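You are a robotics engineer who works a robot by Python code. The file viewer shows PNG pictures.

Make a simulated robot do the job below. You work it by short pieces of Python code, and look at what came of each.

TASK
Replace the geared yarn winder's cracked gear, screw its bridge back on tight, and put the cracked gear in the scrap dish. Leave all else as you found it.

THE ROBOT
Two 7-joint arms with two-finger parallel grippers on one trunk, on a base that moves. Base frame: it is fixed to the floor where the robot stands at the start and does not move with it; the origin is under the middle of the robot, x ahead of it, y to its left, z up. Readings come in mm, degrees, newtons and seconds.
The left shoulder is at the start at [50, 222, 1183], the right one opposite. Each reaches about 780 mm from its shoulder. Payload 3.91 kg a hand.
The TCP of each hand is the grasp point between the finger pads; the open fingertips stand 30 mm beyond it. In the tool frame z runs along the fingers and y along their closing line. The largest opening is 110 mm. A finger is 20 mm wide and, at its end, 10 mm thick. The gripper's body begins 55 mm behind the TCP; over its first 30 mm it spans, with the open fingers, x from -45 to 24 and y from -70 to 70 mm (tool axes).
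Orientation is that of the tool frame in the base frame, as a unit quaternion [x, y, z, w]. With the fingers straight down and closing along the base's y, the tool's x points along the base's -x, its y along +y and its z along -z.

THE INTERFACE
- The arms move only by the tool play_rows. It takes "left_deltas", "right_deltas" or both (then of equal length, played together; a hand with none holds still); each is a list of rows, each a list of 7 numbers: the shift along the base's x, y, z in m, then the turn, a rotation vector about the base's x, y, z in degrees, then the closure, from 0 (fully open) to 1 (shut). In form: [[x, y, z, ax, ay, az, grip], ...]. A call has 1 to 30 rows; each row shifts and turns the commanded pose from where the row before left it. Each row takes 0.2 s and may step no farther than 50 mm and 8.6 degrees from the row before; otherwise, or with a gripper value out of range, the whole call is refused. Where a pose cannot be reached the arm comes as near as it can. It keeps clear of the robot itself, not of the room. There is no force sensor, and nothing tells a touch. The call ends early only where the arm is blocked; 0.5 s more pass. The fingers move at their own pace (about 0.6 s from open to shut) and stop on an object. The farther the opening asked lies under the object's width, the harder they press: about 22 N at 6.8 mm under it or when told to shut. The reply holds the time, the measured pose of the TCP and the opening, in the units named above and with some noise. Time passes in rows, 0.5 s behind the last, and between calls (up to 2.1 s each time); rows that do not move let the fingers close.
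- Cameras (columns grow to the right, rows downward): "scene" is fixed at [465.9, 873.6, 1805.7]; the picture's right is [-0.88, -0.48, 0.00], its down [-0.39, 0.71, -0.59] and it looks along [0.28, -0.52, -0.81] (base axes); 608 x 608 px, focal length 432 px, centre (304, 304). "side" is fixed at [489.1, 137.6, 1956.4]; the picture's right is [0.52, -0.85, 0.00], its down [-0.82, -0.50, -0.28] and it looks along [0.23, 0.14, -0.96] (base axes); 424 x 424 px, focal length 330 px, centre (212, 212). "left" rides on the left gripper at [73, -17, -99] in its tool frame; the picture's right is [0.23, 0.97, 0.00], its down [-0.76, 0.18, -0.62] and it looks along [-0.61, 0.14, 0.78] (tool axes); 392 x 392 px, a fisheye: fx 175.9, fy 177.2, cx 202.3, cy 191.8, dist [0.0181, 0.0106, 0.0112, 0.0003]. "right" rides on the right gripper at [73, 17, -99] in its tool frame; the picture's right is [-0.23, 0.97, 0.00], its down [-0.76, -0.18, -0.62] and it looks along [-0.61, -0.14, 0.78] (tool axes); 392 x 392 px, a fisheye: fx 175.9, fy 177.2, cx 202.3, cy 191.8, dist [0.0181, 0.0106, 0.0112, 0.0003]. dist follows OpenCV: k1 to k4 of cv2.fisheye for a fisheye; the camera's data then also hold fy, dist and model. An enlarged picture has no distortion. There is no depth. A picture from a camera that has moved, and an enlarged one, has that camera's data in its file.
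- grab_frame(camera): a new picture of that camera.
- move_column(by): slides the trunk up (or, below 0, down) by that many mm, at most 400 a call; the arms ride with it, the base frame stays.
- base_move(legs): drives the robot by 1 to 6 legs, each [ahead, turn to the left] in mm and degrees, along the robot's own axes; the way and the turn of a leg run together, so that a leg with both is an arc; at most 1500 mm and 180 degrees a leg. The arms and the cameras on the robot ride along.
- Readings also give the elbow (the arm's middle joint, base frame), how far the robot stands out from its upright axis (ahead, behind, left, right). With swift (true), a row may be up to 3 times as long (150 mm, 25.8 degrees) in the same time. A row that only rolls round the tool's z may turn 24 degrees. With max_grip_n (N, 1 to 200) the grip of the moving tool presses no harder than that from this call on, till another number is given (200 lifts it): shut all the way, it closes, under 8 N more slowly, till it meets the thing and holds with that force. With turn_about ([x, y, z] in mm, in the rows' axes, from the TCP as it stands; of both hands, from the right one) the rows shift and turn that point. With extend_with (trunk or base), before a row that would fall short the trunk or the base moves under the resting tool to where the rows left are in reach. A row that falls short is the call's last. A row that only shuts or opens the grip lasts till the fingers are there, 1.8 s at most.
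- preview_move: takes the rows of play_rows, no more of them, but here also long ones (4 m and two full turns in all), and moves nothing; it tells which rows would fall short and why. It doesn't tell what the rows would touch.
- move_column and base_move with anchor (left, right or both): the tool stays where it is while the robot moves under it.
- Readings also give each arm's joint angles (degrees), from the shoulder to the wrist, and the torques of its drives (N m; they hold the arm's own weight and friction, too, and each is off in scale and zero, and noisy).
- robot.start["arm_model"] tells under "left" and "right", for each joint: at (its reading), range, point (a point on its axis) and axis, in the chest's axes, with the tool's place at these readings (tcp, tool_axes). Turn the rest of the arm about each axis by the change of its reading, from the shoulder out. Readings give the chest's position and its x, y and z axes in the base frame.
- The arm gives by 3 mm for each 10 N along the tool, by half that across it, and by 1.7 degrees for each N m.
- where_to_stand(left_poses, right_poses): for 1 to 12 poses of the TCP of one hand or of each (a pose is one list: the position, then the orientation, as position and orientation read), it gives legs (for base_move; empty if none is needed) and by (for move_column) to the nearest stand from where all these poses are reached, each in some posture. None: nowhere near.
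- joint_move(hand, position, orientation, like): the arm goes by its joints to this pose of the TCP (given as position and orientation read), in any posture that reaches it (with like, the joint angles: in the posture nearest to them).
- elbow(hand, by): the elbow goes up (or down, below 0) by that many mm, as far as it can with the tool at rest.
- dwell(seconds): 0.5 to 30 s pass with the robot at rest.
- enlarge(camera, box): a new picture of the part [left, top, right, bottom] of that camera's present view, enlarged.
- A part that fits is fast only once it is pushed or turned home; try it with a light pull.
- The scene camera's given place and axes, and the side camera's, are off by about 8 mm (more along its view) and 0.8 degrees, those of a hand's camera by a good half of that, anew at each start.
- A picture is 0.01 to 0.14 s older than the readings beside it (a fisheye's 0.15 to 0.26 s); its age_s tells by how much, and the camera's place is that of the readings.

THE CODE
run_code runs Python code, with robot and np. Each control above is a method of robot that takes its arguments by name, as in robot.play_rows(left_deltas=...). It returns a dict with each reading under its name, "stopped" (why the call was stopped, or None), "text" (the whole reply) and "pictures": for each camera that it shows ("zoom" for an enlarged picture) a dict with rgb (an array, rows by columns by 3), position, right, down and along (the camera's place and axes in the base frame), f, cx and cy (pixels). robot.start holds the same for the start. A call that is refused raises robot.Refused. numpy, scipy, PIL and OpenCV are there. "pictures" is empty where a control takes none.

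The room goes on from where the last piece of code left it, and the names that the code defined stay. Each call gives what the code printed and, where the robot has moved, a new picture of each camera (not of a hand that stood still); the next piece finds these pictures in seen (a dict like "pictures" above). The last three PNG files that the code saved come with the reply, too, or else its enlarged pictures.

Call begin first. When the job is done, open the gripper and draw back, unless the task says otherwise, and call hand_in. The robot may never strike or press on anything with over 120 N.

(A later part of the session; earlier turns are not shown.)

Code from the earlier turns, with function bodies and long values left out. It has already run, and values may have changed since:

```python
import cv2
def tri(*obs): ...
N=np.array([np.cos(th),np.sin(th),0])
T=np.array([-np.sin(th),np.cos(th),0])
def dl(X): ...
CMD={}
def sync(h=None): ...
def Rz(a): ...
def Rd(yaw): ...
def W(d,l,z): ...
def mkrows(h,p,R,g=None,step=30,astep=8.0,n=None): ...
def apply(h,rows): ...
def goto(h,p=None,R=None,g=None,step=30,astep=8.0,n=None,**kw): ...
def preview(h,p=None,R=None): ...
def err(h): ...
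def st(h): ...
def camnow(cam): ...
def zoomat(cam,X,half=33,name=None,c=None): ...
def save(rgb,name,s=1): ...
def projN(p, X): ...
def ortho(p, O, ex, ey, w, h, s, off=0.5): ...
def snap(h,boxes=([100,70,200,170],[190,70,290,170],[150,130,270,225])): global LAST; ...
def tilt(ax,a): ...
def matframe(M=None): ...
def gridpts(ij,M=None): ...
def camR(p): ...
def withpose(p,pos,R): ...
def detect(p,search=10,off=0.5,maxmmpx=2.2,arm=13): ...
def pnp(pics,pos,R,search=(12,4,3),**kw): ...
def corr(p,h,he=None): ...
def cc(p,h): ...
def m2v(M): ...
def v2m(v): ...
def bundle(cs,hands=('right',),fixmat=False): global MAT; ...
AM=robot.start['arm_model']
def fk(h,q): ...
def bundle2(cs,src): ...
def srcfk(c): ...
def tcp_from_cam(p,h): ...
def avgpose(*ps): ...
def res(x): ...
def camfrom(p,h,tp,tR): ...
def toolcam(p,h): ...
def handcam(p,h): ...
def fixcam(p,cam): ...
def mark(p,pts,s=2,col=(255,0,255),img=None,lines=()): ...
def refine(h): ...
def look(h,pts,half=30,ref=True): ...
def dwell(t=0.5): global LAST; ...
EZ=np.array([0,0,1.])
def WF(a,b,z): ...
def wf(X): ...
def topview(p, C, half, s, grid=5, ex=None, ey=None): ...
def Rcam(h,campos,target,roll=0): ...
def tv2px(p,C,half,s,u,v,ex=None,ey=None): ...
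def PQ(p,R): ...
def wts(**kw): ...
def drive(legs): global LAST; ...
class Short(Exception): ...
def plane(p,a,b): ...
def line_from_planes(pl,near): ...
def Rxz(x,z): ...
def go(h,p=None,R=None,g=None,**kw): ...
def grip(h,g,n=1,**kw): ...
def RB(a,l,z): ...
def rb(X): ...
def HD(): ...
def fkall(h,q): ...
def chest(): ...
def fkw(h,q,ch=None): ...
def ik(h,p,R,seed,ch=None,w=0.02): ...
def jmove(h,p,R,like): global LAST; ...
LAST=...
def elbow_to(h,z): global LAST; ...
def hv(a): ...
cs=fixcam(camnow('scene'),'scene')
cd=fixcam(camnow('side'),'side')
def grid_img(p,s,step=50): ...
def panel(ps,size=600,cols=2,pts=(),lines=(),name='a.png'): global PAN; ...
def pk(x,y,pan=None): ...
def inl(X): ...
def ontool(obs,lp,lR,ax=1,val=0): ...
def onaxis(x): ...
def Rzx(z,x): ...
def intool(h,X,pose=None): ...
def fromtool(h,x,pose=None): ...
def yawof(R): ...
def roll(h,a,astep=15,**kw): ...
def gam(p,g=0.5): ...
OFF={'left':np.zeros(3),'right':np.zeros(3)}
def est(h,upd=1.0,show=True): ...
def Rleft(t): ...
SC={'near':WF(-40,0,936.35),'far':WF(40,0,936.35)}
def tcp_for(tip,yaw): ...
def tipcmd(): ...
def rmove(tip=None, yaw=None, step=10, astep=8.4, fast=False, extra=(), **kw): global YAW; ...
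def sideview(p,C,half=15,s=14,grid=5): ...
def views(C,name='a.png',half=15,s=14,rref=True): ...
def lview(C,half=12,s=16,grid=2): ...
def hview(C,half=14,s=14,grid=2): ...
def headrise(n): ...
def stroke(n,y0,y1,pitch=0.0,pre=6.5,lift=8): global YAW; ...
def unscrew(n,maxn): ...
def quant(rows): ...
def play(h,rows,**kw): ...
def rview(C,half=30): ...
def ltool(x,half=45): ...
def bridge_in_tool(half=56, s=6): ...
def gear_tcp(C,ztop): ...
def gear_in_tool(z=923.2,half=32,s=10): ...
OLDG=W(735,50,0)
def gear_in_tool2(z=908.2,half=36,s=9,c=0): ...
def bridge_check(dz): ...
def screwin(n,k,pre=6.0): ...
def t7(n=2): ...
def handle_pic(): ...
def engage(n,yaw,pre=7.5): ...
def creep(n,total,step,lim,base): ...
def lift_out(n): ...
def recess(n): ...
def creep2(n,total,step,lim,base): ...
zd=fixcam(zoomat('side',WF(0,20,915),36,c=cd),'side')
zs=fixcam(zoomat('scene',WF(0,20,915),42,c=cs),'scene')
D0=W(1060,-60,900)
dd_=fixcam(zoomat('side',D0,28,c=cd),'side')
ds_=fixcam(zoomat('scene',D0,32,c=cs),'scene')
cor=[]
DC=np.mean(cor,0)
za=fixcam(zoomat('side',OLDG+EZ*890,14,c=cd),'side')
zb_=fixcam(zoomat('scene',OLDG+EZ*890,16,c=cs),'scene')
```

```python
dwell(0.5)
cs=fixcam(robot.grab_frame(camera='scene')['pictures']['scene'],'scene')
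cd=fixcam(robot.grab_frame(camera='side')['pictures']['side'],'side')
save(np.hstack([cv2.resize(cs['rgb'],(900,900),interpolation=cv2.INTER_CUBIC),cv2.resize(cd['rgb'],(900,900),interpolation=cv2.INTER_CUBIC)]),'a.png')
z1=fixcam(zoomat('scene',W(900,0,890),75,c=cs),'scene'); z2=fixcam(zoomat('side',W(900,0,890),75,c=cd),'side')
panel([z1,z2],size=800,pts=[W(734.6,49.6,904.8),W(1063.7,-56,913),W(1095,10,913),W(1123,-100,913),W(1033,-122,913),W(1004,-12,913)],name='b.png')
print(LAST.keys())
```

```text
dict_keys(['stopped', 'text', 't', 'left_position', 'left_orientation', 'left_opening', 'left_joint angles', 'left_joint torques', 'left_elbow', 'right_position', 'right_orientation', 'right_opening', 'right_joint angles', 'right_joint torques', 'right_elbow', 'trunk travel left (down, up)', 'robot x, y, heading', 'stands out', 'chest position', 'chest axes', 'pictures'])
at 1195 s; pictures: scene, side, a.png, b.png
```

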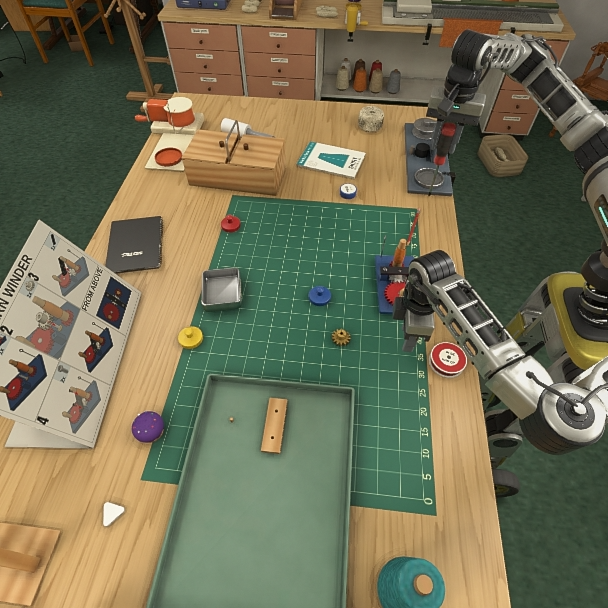

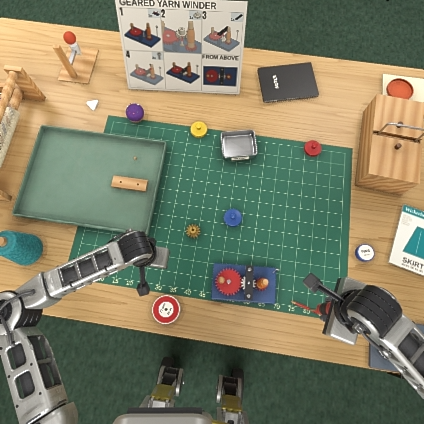

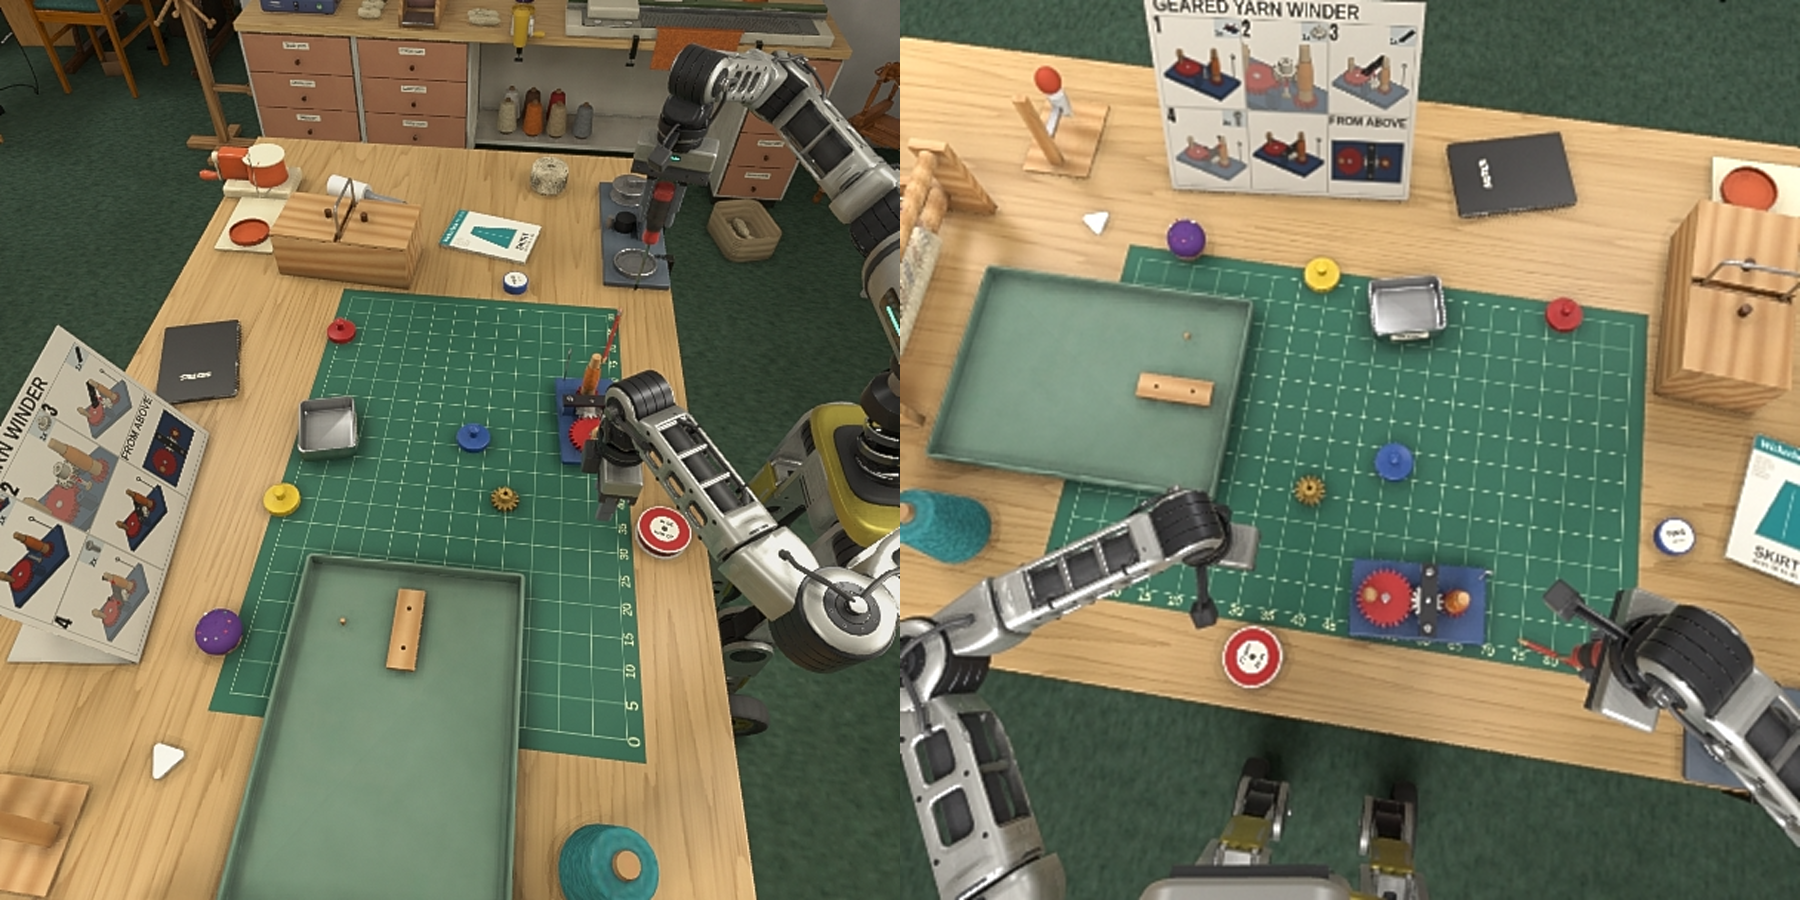

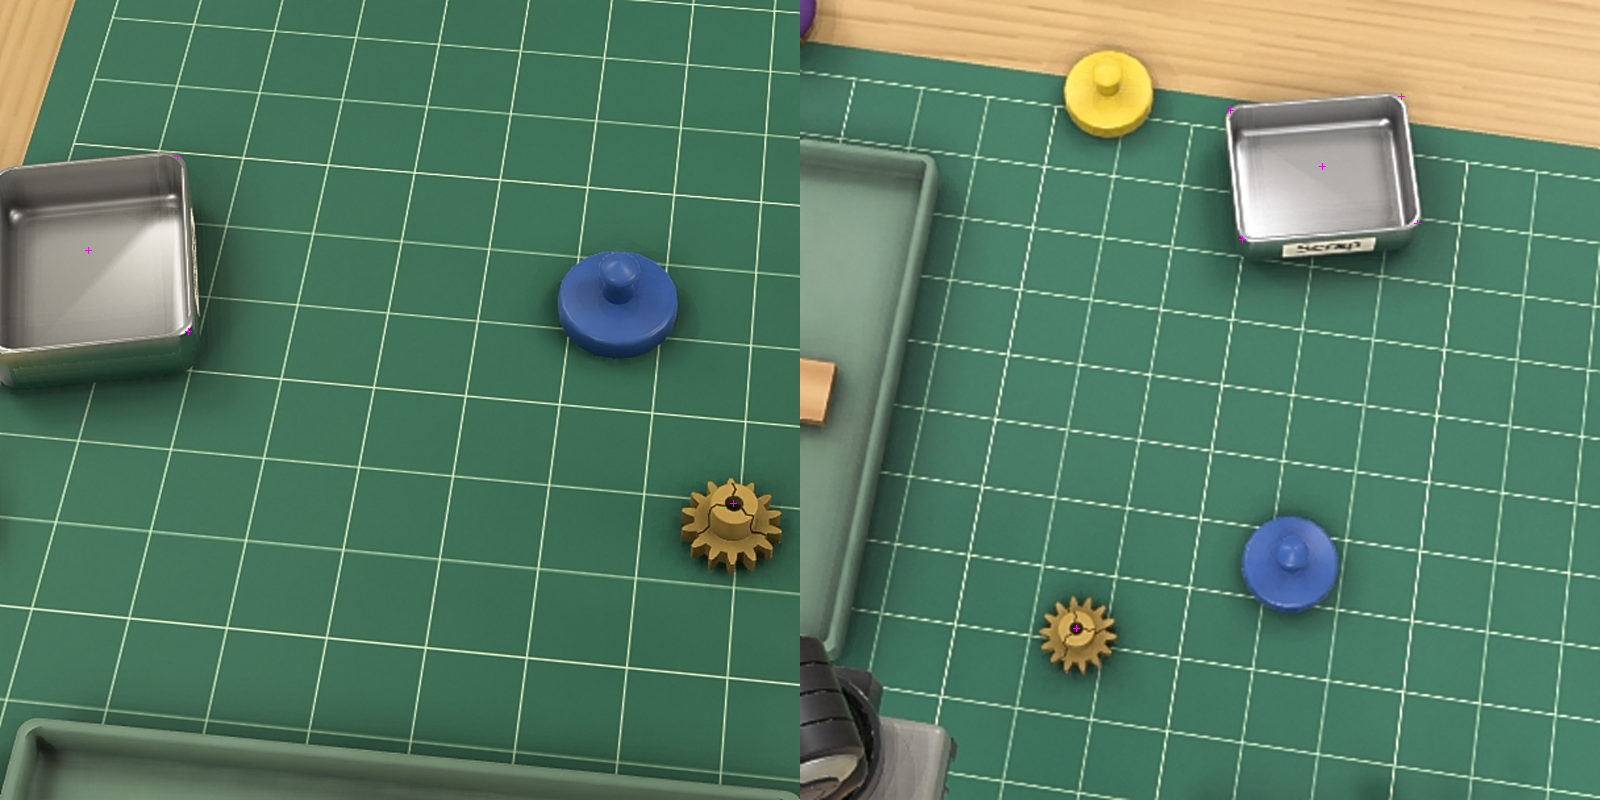

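```python
G0=W(734.6,49.6,0)
def gearpose(C,zbot,t,yaw,beyond=6,up=1.0):
    f=hv(yaw); s=np.cross([0,0,1],f)
    R=tilt(s,-t)*Rd(yaw)
    tipc=np.array([C[0],C[1],0])+f*beyond+np.array([0,0,zbot+10+10*np.sin(np.radians(t))+up])
    return tipc-R.apply([0,0,30]),R
q0=np.array(LAST['left_joint angles'])
print(AM['left']['range'])
for t in (45,48):
  for yaw in (22,7,-8,-23):
    p,R=gearpose(G0,879.8,t,yaw)
    q,e=ik('left',p,R,q0)
    _,_,pts=fkw('left',q)
    print(t,yaw,dl(p),'q',np.round(q),round(e,1),'cam',dl(p+R.apply([82,-17,-103])),'elbow',dl(pts[3]),'wrist',dl(pts[5]))
p,R=gearpose(G0,879.8,45,7)
print(preview('left',p+[0,0,60],R))
```

```text
[[-66.0, 170.0], [-23.0, 147.0], [-147.0, 147.0], [2.0, 144.0], [-164.0, 164.0], [-115.0, 115.0], [-172.0, 172.0]]
45 22 [719.39  49.6  919.08] q [ 65.  26. -92.  87.  22. -62.  81.] 0.0 cam [588.57  32.6  933.93] elbow [ 444.76  291.08 1126.81] wrist [ 585.04   49.62 1053.44]
45 7 [719.91  53.54 919.08] q [ 63.  31. -88.  89.  27. -49.  63.] 0.0 cam [589.15  70.97 933.93] elbow [ 428.59  317.41 1122.56] wrist [ 590.13   88.31 1053.44]
45 -8 [721.42  57.21 919.08] q [ 63.  35. -87.  86.  42. -37.  39.] 0.0 cam [599.64 107.89 933.93] elbow [ 421.06  333.72 1128.74] wrist [ 605.06  124.35 1053.44]
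45 -23 [723.84  60.36 919.08] q [ 64.  36. -86.  80.  71. -30.   0.] 0.0 cam [619.32 140.84 933.93] elbow [ 420.02  338.15 1133.02] wrist [ 628.8   155.28 1053.47]
48 22 [718.31  49.6  918.31] q [ 64.  26. -92.  88.  17. -62.  83.] 0.0 cam [586.89  32.6  926.29] elbow [ 441.57  292.83 1121.87] wrist [ 577.11   49.62 1045.45]
48 7 [718.86  53.82 918.31] q [ 61.  32. -87.  90.  21. -48.  65.] 0.0 cam [587.53  71.41 926.29] elbow [ 422.66  320.5  1115.13] wrist [ 582.48   90.36 1045.45]
48 -8 [720.49  57.75 918.31] q [ 61.  36. -85.  87.  37. -34.  41.] 0.0 cam [598.18 108.73 926.29] elbow [ 413.9   337.53 1120.47] wrist [ 598.2   128.32 1045.45]
48 -23 [723.08  61.12 918.31] q [ 63.  37. -87.  81.  70. -26.   0.] 0.0 cam [618.13 142.02 926.29] elbow [ 415.92  342.59 1131.4 ] wrist [ 623.19  160.89 1045.48]
every row is in reach
at 1195 s; pictures: scene, side
```

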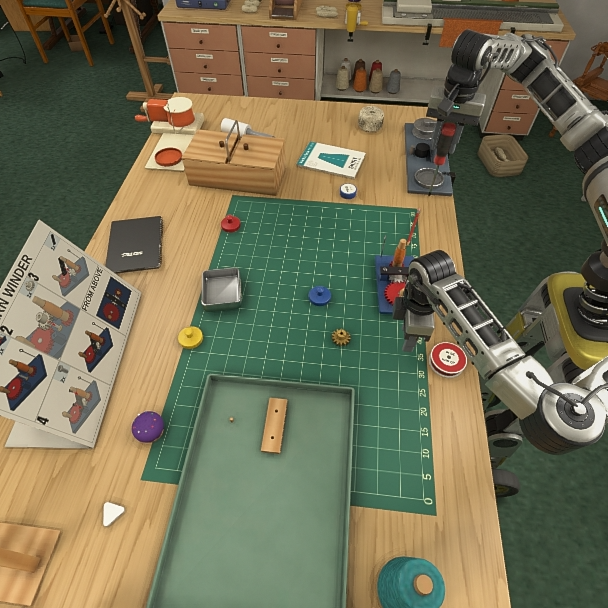

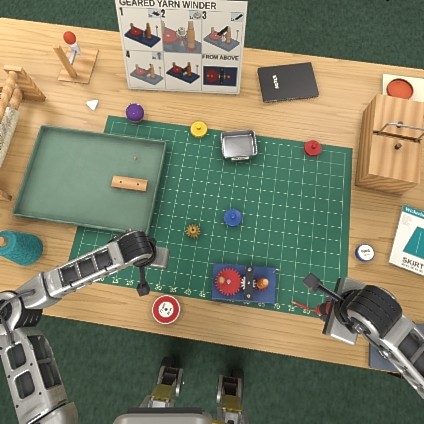

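```python
c0,Rc0=chest(); print(c0,LAST['robot x, y, heading'],Rc0.as_euler('xyz',degrees=True))
bx,by,bh=LAST['robot x, y, heading']
coff=Rz(-bh).apply(c0-np.array([bx,by,0])); print('chest off',coff)
def chest_at(d,l,rel,z):
    R=Rz(22+rel); return W(d,l,0)+R.apply([coff[0],coff[1],0])+np.array([0,0,z]),R
DCp=W(1063.7,-56,0)
print(LAST['stands out'])
for t in (45,48):
 for (d,l,rel) in [(155,-120,-60),(155,-50,-60),(155,-50,-70),(155,-190,-60),(155,-120,-50),(140,-120,-60),(140,-120,-70)]:
  for z in (1138,1188):
    ch=chest_at(d,l,rel,z)
    best=None
    _,_,pts=fkw('left',q0,ch); sh=pts[1]
    az=np.degrees(np.arctan2(*(DCp-sh)[1::-1]))
    p,R=gearpose(DCp-hv(az)*8,882,t,az)
    q,e=ik('left',p,R,[60,80,-85,40,20,-50,70],ch)
    _,_,pts=fkw('left',q,ch)
    print(t,(d,l,rel,z),'az',round(az),'sh',np.round(dl(sh)),'q',np.round(q),round(e,1),'elb',np.round(dl(pts[3])),'sw',round(np.linalg.norm(pts[5]-pts[1])))
```

```text
[ 156.3   11.6 1242.8] [158.3, 15.9, 23.2] [ 0.    0.01 22.97]
chest off [  -3.53   -3.16 1242.8 ]
[501.0, 293.0, 469.0, 525.0]
45 (155, -120, -60, 1138) az 22 sh [ 368.  -51. 1138.] q [ 62.  84. -77.  52.  67. -39.  43.] 0.0 elb [ 646.   55. 1118.] sw 544
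45 (155, -120, -60, 1188) az 22 sh [ 368.  -51. 1188.] q [ 55.  79. -77.  46.  68. -32.  46.] 0.0 elb [ 650.   39. 1149.] sw 554
45 (155, -50, -60, 1138) az 16 sh [ 368.   19. 1138.] q [ 64.  77. -73.  50.  64. -41.  40.] 0.0 elb [ 655.   93. 1106.] sw 548
45 (155, -50, -60, 1188) az 16 sh [ 368.   19. 1188.] q [ 58.  73. -73.  44.  65. -34.  41.] 0.0 elb [ 656.   78. 1136.] sw 558
45 (155, -50, -70, 1138) az 19 sh [ 377.  -19. 1138.] q [ 63.  93. -85.  56.  70. -36.  49.] 0.0 elb [ 659.   78. 1137.] sw 537
45 (155, -50, -70, 1188) az 19 sh [ 377.  -19. 1188.] q [ 55.  88. -87.  51.  72. -28.  53.] 0.0 elb [ 664.   59. 1171.] sw 547
45 (155, -190, -60, 1138) az 27 sh [ 368. -121. 1138.] q [ 62.  89. -81.  50.  72. -36.  44.] 0.0 elb [ 638.    6. 1128.] sw 547
45 (155, -190, -60, 1188) az 27 sh [ 368. -121. 1188.] q [ 52.  84. -81.  45.  75. -29.  46.] 0.0 elb [ 644.  -11. 1159.] sw 557
45 (155, -120, -50, 1138) az 19 sh [ 353.  -15. 1138.] q [ 67.  66. -69.  42.  61. -43.  33.] 0.0 elb [ 639.   55. 1091.] sw 561
45 (155, -120, -50, 1188) az 19 sh [ 353.  -15. 1188.] q [ 62.  62. -68.  35.  63. -36.  32.] 0.0 elb [ 638.   39. 1119.] sw 570
45 (140, -120, -60, 1138) az 22 sh [ 353.  -51. 1138.] q [ 61.  79. -72.  43.  69. -39.  36.] 0.0 elb [ 637.   35. 1108.] sw 559
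45 (140, -120, -60, 1188) az 22 sh [ 353.  -51. 1188.] q [ 53.  74. -69.  36.  71. -33.  35.] 0.0 elb [ 638.   18. 1135.] sw 569
45 (140, -120, -70, 1138) az 25 sh [ 362.  -89. 1138.] q [ 64.  94. -91.  48.  79. -33.  43.] 0.0 elb [ 641.   15. 1139.] sw 551
45 (140, -120, -70, 1188) az 25 sh [ 362.  -89. 1188.] q [ 51.  89. -90.  42.  87. -25.  44.] 0.0 elb [ 648.   -6. 1171.] sw 561
48 (155, -120, -60, 1138) az 22 sh [ 368.  -51. 1138.] q [ 62.  85. -79.  55.  62. -36.  51.] 0.0 elb [ 644.   61. 1120.] sw 538
48 (155, -120, -60, 1188) az 22 sh [ 368.  -51. 1188.] q [ 56.  81. -81.  50.  62. -29.  55.] 0.0 elb [ 648.   45. 1153.] sw 549
48 (155, -50, -60, 1138) az 16 sh [ 368.   19. 1138.] q [ 64.  79. -76.  53.  59. -38.  47.] 0.0 elb [ 653.  101. 1108.] sw 542
48 (155, -50, -60, 1188) az 16 sh [ 368.   19. 1188.] q [ 58.  74. -77.  47.  59. -31.  50.] 0.0 elb [ 655.   85. 1139.] sw 552
48 (155, -50, -70, 1138) az 19 sh [ 377.  -19. 1138.] q [ 62.  94. -86.  59.  64. -33.  57.] 0.0 elb [ 657.   83. 1139.] sw 530
48 (155, -50, -70, 1188) az 19 sh [ 377.  -19. 1188.] q [ 55.  89. -89.  54.  63. -26.  64.] 0.0 elb [ 663.   63. 1174.] sw 541
48 (155, -190, -60, 1138) az 27 sh [ 368. -121. 1138.] q [ 61.  90. -83.  54.  66. -33.  51.] 0.0 elb [ 635.   12. 1130.] sw 541
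48 (155, -190, -60, 1188) az 27 sh [ 368. -121. 1188.] q [ 53.  85. -85.  48.  67. -26.  56.] 0.0 elb [ 642.   -6. 1162.] sw 551
48 (155, -120, -50, 1138) az 19 sh [ 353.  -15. 1138.] q [ 67.  68. -72.  46.  58. -39.  39.] 0.0 elb [ 636.   66. 1093.] sw 554
48 (155, -120, -50, 1188) az 19 sh [ 353.  -15. 1188.] q [ 61.  64. -72.  40.  59. -33.  40.] 0.0 elb [ 636.   49. 1122.] sw 564
48 (140, -120, -60, 1138) az 22 sh [ 353.  -51. 1138.] q [ 61.  81. -76.  47.  65. -36.  43.] 0.0 elb [ 635.   44. 1111.] sw 553
48 (140, -120, -60, 1188) az 22 sh [ 353.  -51. 1188.] q [ 54.  76. -75.  41.  67. -29.  45.] 0.0 elb [ 637.   27. 1140.] sw 563
48 (140, -120, -70, 1138) az 25 sh [ 362.  -89. 1138.] q [ 63.  96. -92.  52.  72. -30.  52.] 0.0 elb [ 639.   21. 1142.] sw 545
48 (140, -120, -70, 1188) az 25 sh [ 362.  -89. 1188.] q [ 52.  90. -93.  46.  77. -22.  57.] 0.0 elb [ 647.   -1. 1175.] sw 555
at 1195 s; pictures: none, as the robot has not moved
```

```python
GY=-3
pG,RG=gearpose(G0,879.8,45,GY)
go('left',W(680,90,1060),Rd(GY),1-38/110)
go('left',pG+[0,0,70],RG)
st('left'); print(dl(np.array(LAST['left_elbow'])))
dwell(0.6)
cs=fixcam(robot.grab_frame(camera='scene')['pictures']['scene'],'scene')
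cd=fixcam(robot.grab_frame(camera='side')['pictures']['side'],'side')
z1=fixcam(zoomat('scene',W(650,50,950),70,c=cs),'scene'); z2=fixcam(zoomat('side',W(650,50,950),60,c=cd),'side')
z3=fixcam(zoomat('scene',W(200,0,100),110,c=cs),'scene'); z4=fixcam(zoomat('side',W(250,-50,100),80,c=cd),'side')
panel([z1,z2,z3,z4],size=650,pts=[W(d,l,0) for d in (149,249,349,449) for l in (-249,-149,-49,51,151)])
```

```text
left pos [645.9 322.7 990.2] dl [719.75  57.24 990.2 ] err [-1.36  1.18  1.3 ] [-0.09 -0.18 -0.14] open 38.0 q [68.4, 37.2, -82.5, 95.6, 42.9, -49.4, 43.9] tq [17.36, 1.22, 4.82, 1.39, -0.24, 0.84, -0.01]
[ 423.68  342.31 1152.5 ]
at 1199 s; pictures: scene, left, side, a.png
```

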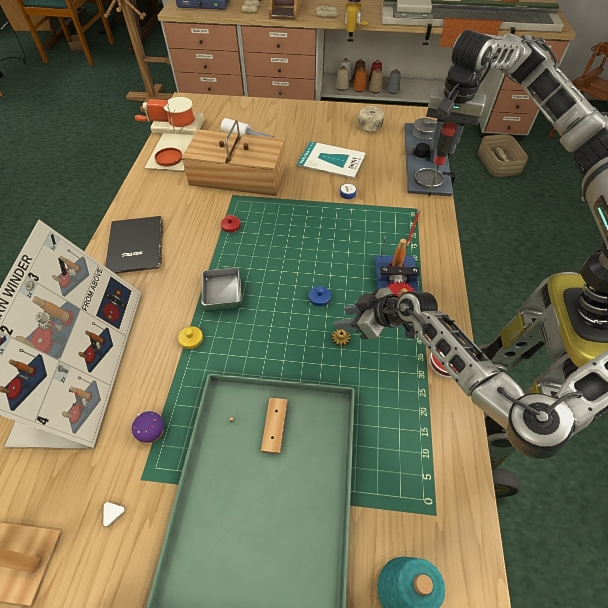

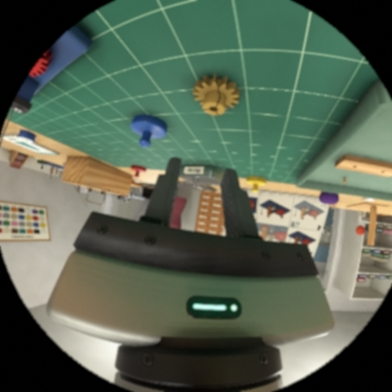

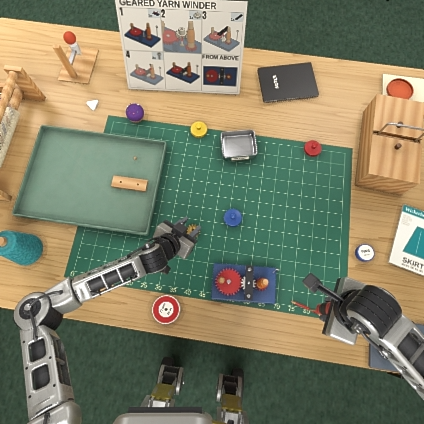

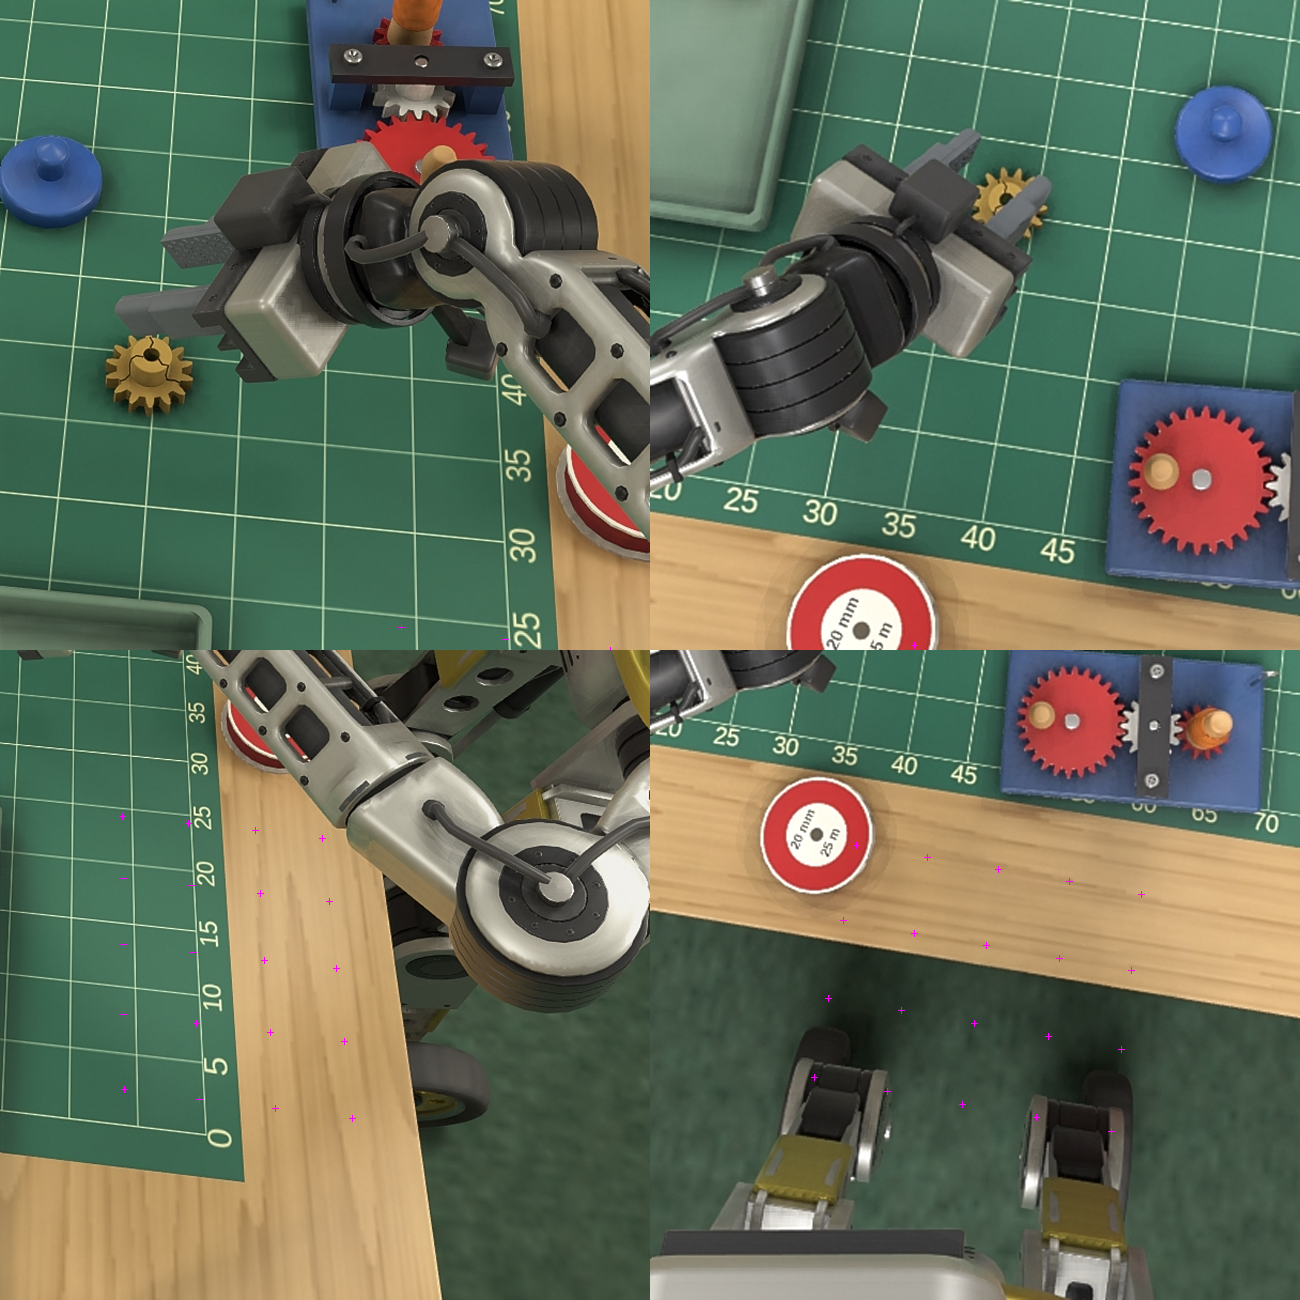

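```python
est('left')
go('left',pG+[0,0,22],RG,step=16)
tp,tR=est('left')
zs,_=look('left',[G0+[0,0,905]],half=[36])
cs=fixcam(robot.grab_frame(camera='scene')['pictures']['scene'],'scene')
cd=fixcam(robot.grab_frame(camera='side')['pictures']['side'],'side')
z1=fixcam(zoomat('scene',W(720,50,910),25,c=cs),'scene'); z2=fixcam(zoomat('side',W(720,50,910),25,c=cd),'side'); z3=fixcam(zoomat('scene',W(620,90,930),40,c=cs),'scene')
circ=lambda C,r,z:[np.array([C[0]+r*np.cos(a),C[1]+r*np.sin(a),z]) for a in np.linspace(0,2*np.pi,40)]
fl=[[tp+tR.apply([x,s*19,z]) for x,z in ((-10,0),(-10,30),(10,30),(10,0))] for s in (-1,1)]
panel([zs[0],z1,z2,z3],size=650,lines=[circ(G0,11,904.8),circ(G0,24,889.8)]+fl)
```

```text
est left n 30 off [-2.05  0.6   0.96] rot [-0.06 -0.15 -0.07] reading off [-1.26  1.28  1.2 ]
est left n 10 off [-1.76  0.71 -0.44] rot [-0.06 -0.09 -0.06] reading off [-0.96  0.28  0.1 ]
at 1201 s; pictures: scene, left, side, a.png
```

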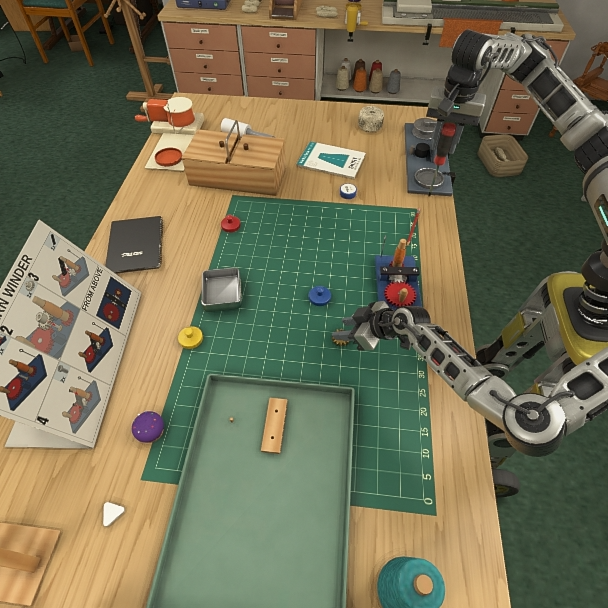

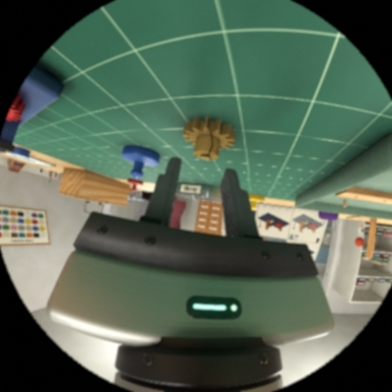

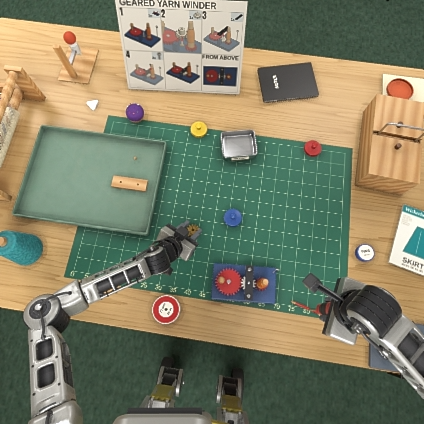

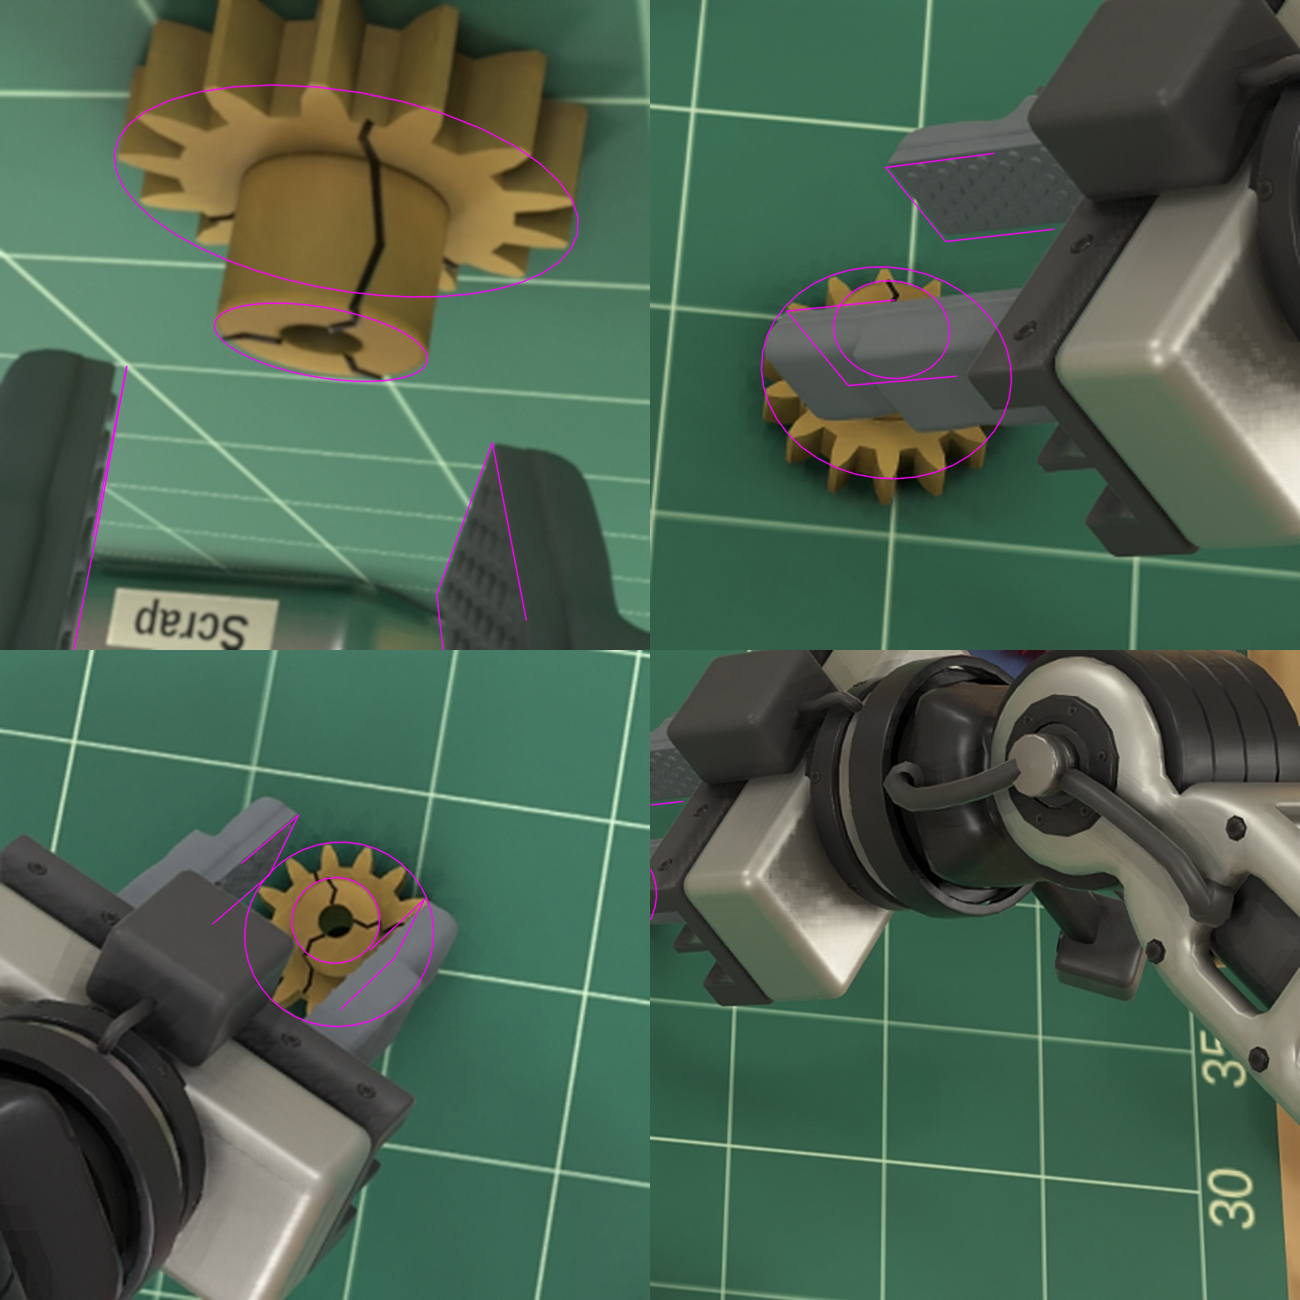

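```python
go('left',pG+[0,0,0.5],RG,step=8)
dwell(0.5); st('left')
za=ltool([0,0,22],36)
grip('left',1.0,1); st('left')
dwell(0.5)
zb=ltool([0,0,22],36)
go('left',pG+[0,0,30],RG,step=10)
dwell(0.5); st('left')
zc=ltool([0,0,22],36)
cs=fixcam(robot.grab_frame(camera='scene')['pictures']['scene'],'scene')
z1=fixcam(zoomat('scene',W(720,50,920),25,c=cs),'scene')
panel([za,zb,zc,z1],size=600)
```

```text
left pos [648.2 322.  920. ] dl [721.62  55.73 920.  ] err [-0.86  0.78  0.  ] [-0.03 -0.18  0.01] open 38.0 q [61.1, 33.8, -84.4, 87.4, 35.3, -41.5, 45.5] tq [18.02, 0.81, 4.7, 1.98, -0.15, 0.7, 0.05]
left pos [648.3 322.1 919.9] dl [721.75  55.79 919.9 ] err [-0.76  0.88 -0.1 ] [-0.03 -0.18  0.01] open 20.8 q [61.1, 33.8, -84.4, 87.4, 35.3, -41.5, 45.5] tq [18.01, 0.65, 4.79, 2.02, -0.2, 0.72, 0.07]
left pos [650.  321.6 948.9] dl [723.14  54.69 948.9 ] err [ 0.94  0.38 -0.6 ] [-0.03 -0.18  0.01] open 20.8 q [63.7, 35.1, -83.3, 90.8, 38.3, -44.9, 44.5] tq [17.48, 0.81, 4.95, 1.91, -0.22, 0.77, 0.07]
at 1205 s; pictures: scene, left, side, a.png
```

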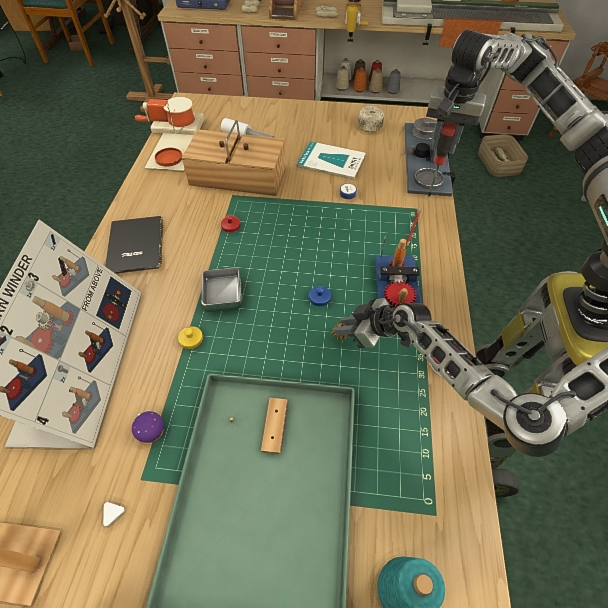

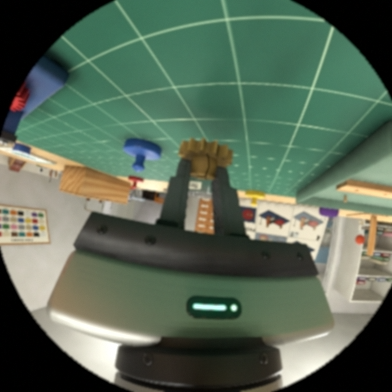

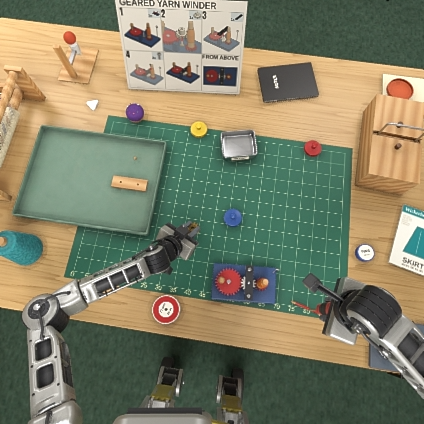

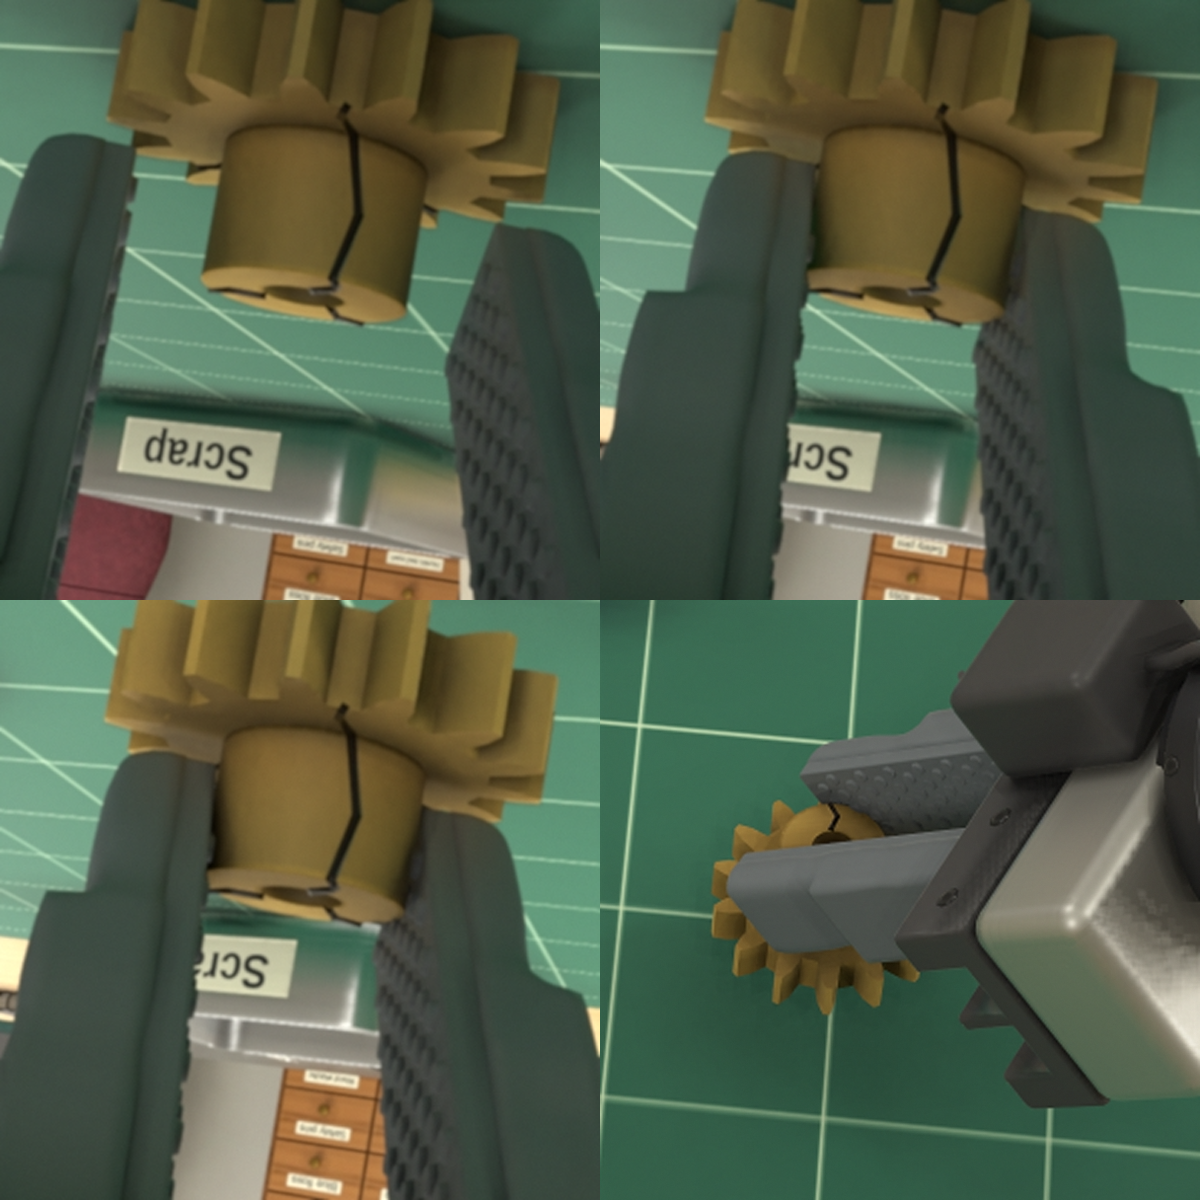

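```python
go('left',pG+[0,0,215],RG,step=30)
rmove(W(520,-290,1110),step=25)
st('left'); st('right'); print(dl(np.array(LAST['left_elbow'])),dl(np.array(LAST['right_elbow'])))
r=drive([[-50,0],[0,-58]])
OFF['left']=np.zeros(3); OFF['right']=np.zeros(3); YAW=yawof(CMD['right'][1])
st('left'); st('right')
pD,RD=gearpose(DCp-hv(22)*5,882,45,22)
r=wts(left_poses=[PQ(pD,RD),PQ(pD+[0,0,60],RD)])
```

```text
left pos [ 649.   320.8 1136.2] dl [ 721.92   54.32 1136.2 ] err [-0.06 -0.42  1.7 ] [-0.03 -0.18  0.01] open 20.8 q [83.5, 37.8, -76.3, 99.0, 59.9, -63.3, 38.3] tq [18.67, 0.62, 5.31, 0.75, -0.23, 0.86, 0.04]
right pos [ 590.3  -74.6 1278.7] dl [ 519.37 -290.3  1278.7 ] err [-0.15 -0.45 -0.47] [ 0.    0.   -0.34] open 29.1 q [130.5, 55.0, -96.2, 104.9, -59.7, 109.6, -22.7] tq [8.59, -2.91, 5.63, -1.29, 0.01, 0.01, 0.18]
[ 437.36  345.74 1219.4 ] [ 350.1  -501.03 1364.  ]
stopped None [114.0, -8.1, -36.1] [  99.7   -47.94 1243.1 ] -58.058546276213335
left pos [ 630.5 -270.6 1135. ] dl [ 483.22 -487.09 1135.  ] err [0. 0. 0.] [0. 0. 0.] open 20.8 q [83.4, 37.8, -76.3, 99.0, 59.8, -63.3, 38.3] tq [18.64, 0.28, 5.38, 0.73, -0.26, 0.81, 0.05]
right pos [ 259.3 -423.6 1278.4] dl [  81.74 -489.89 1278.4 ] err [0. 0. 0.] [0. 0. 0.] open 29.1 q [130.4, 55.0, -96.1, 104.8, -59.8, 109.7, -22.7] tq [8.77, -2.97, 5.52, -1.67, 0.08, 0.09, 0.2]
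[[75.0, 0.0], [0.0, -15.0]] -100.0 -> dl [ 142.3  -113.89    0.  ] rel heading -73.1
at 1213 s; pictures: scene, right, left, side
```

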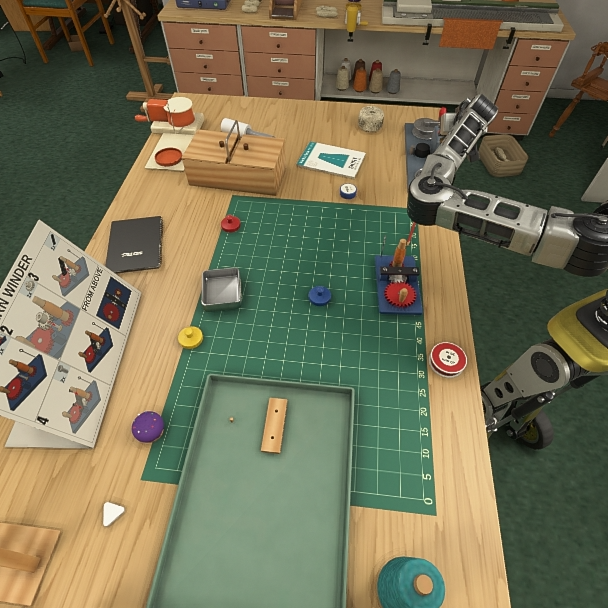

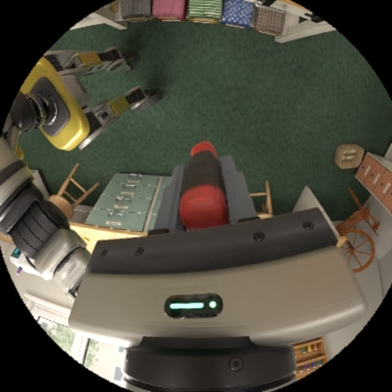

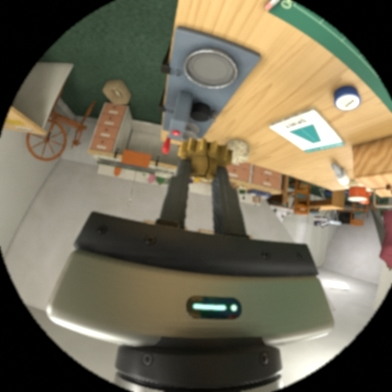

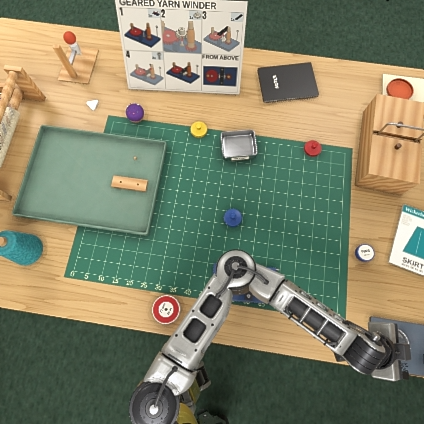

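```python
c=handcam(camnow('right'),'right')
za=handcam(robot.enlarge(camera='right',box=[30,0,190,160])['pictures']['zoom'],'right')
zb=handcam(robot.enlarge(camera='right',box=[150,0,310,160])['pictures']['zoom'],'right')
ln=[[W(412,l,z) for l in np.linspace(-900,400,30)] for z in (0,877)]
panel([za,zb],size=850,lines=ln)
```

```text
at 1213 s; pictures: a.png
```

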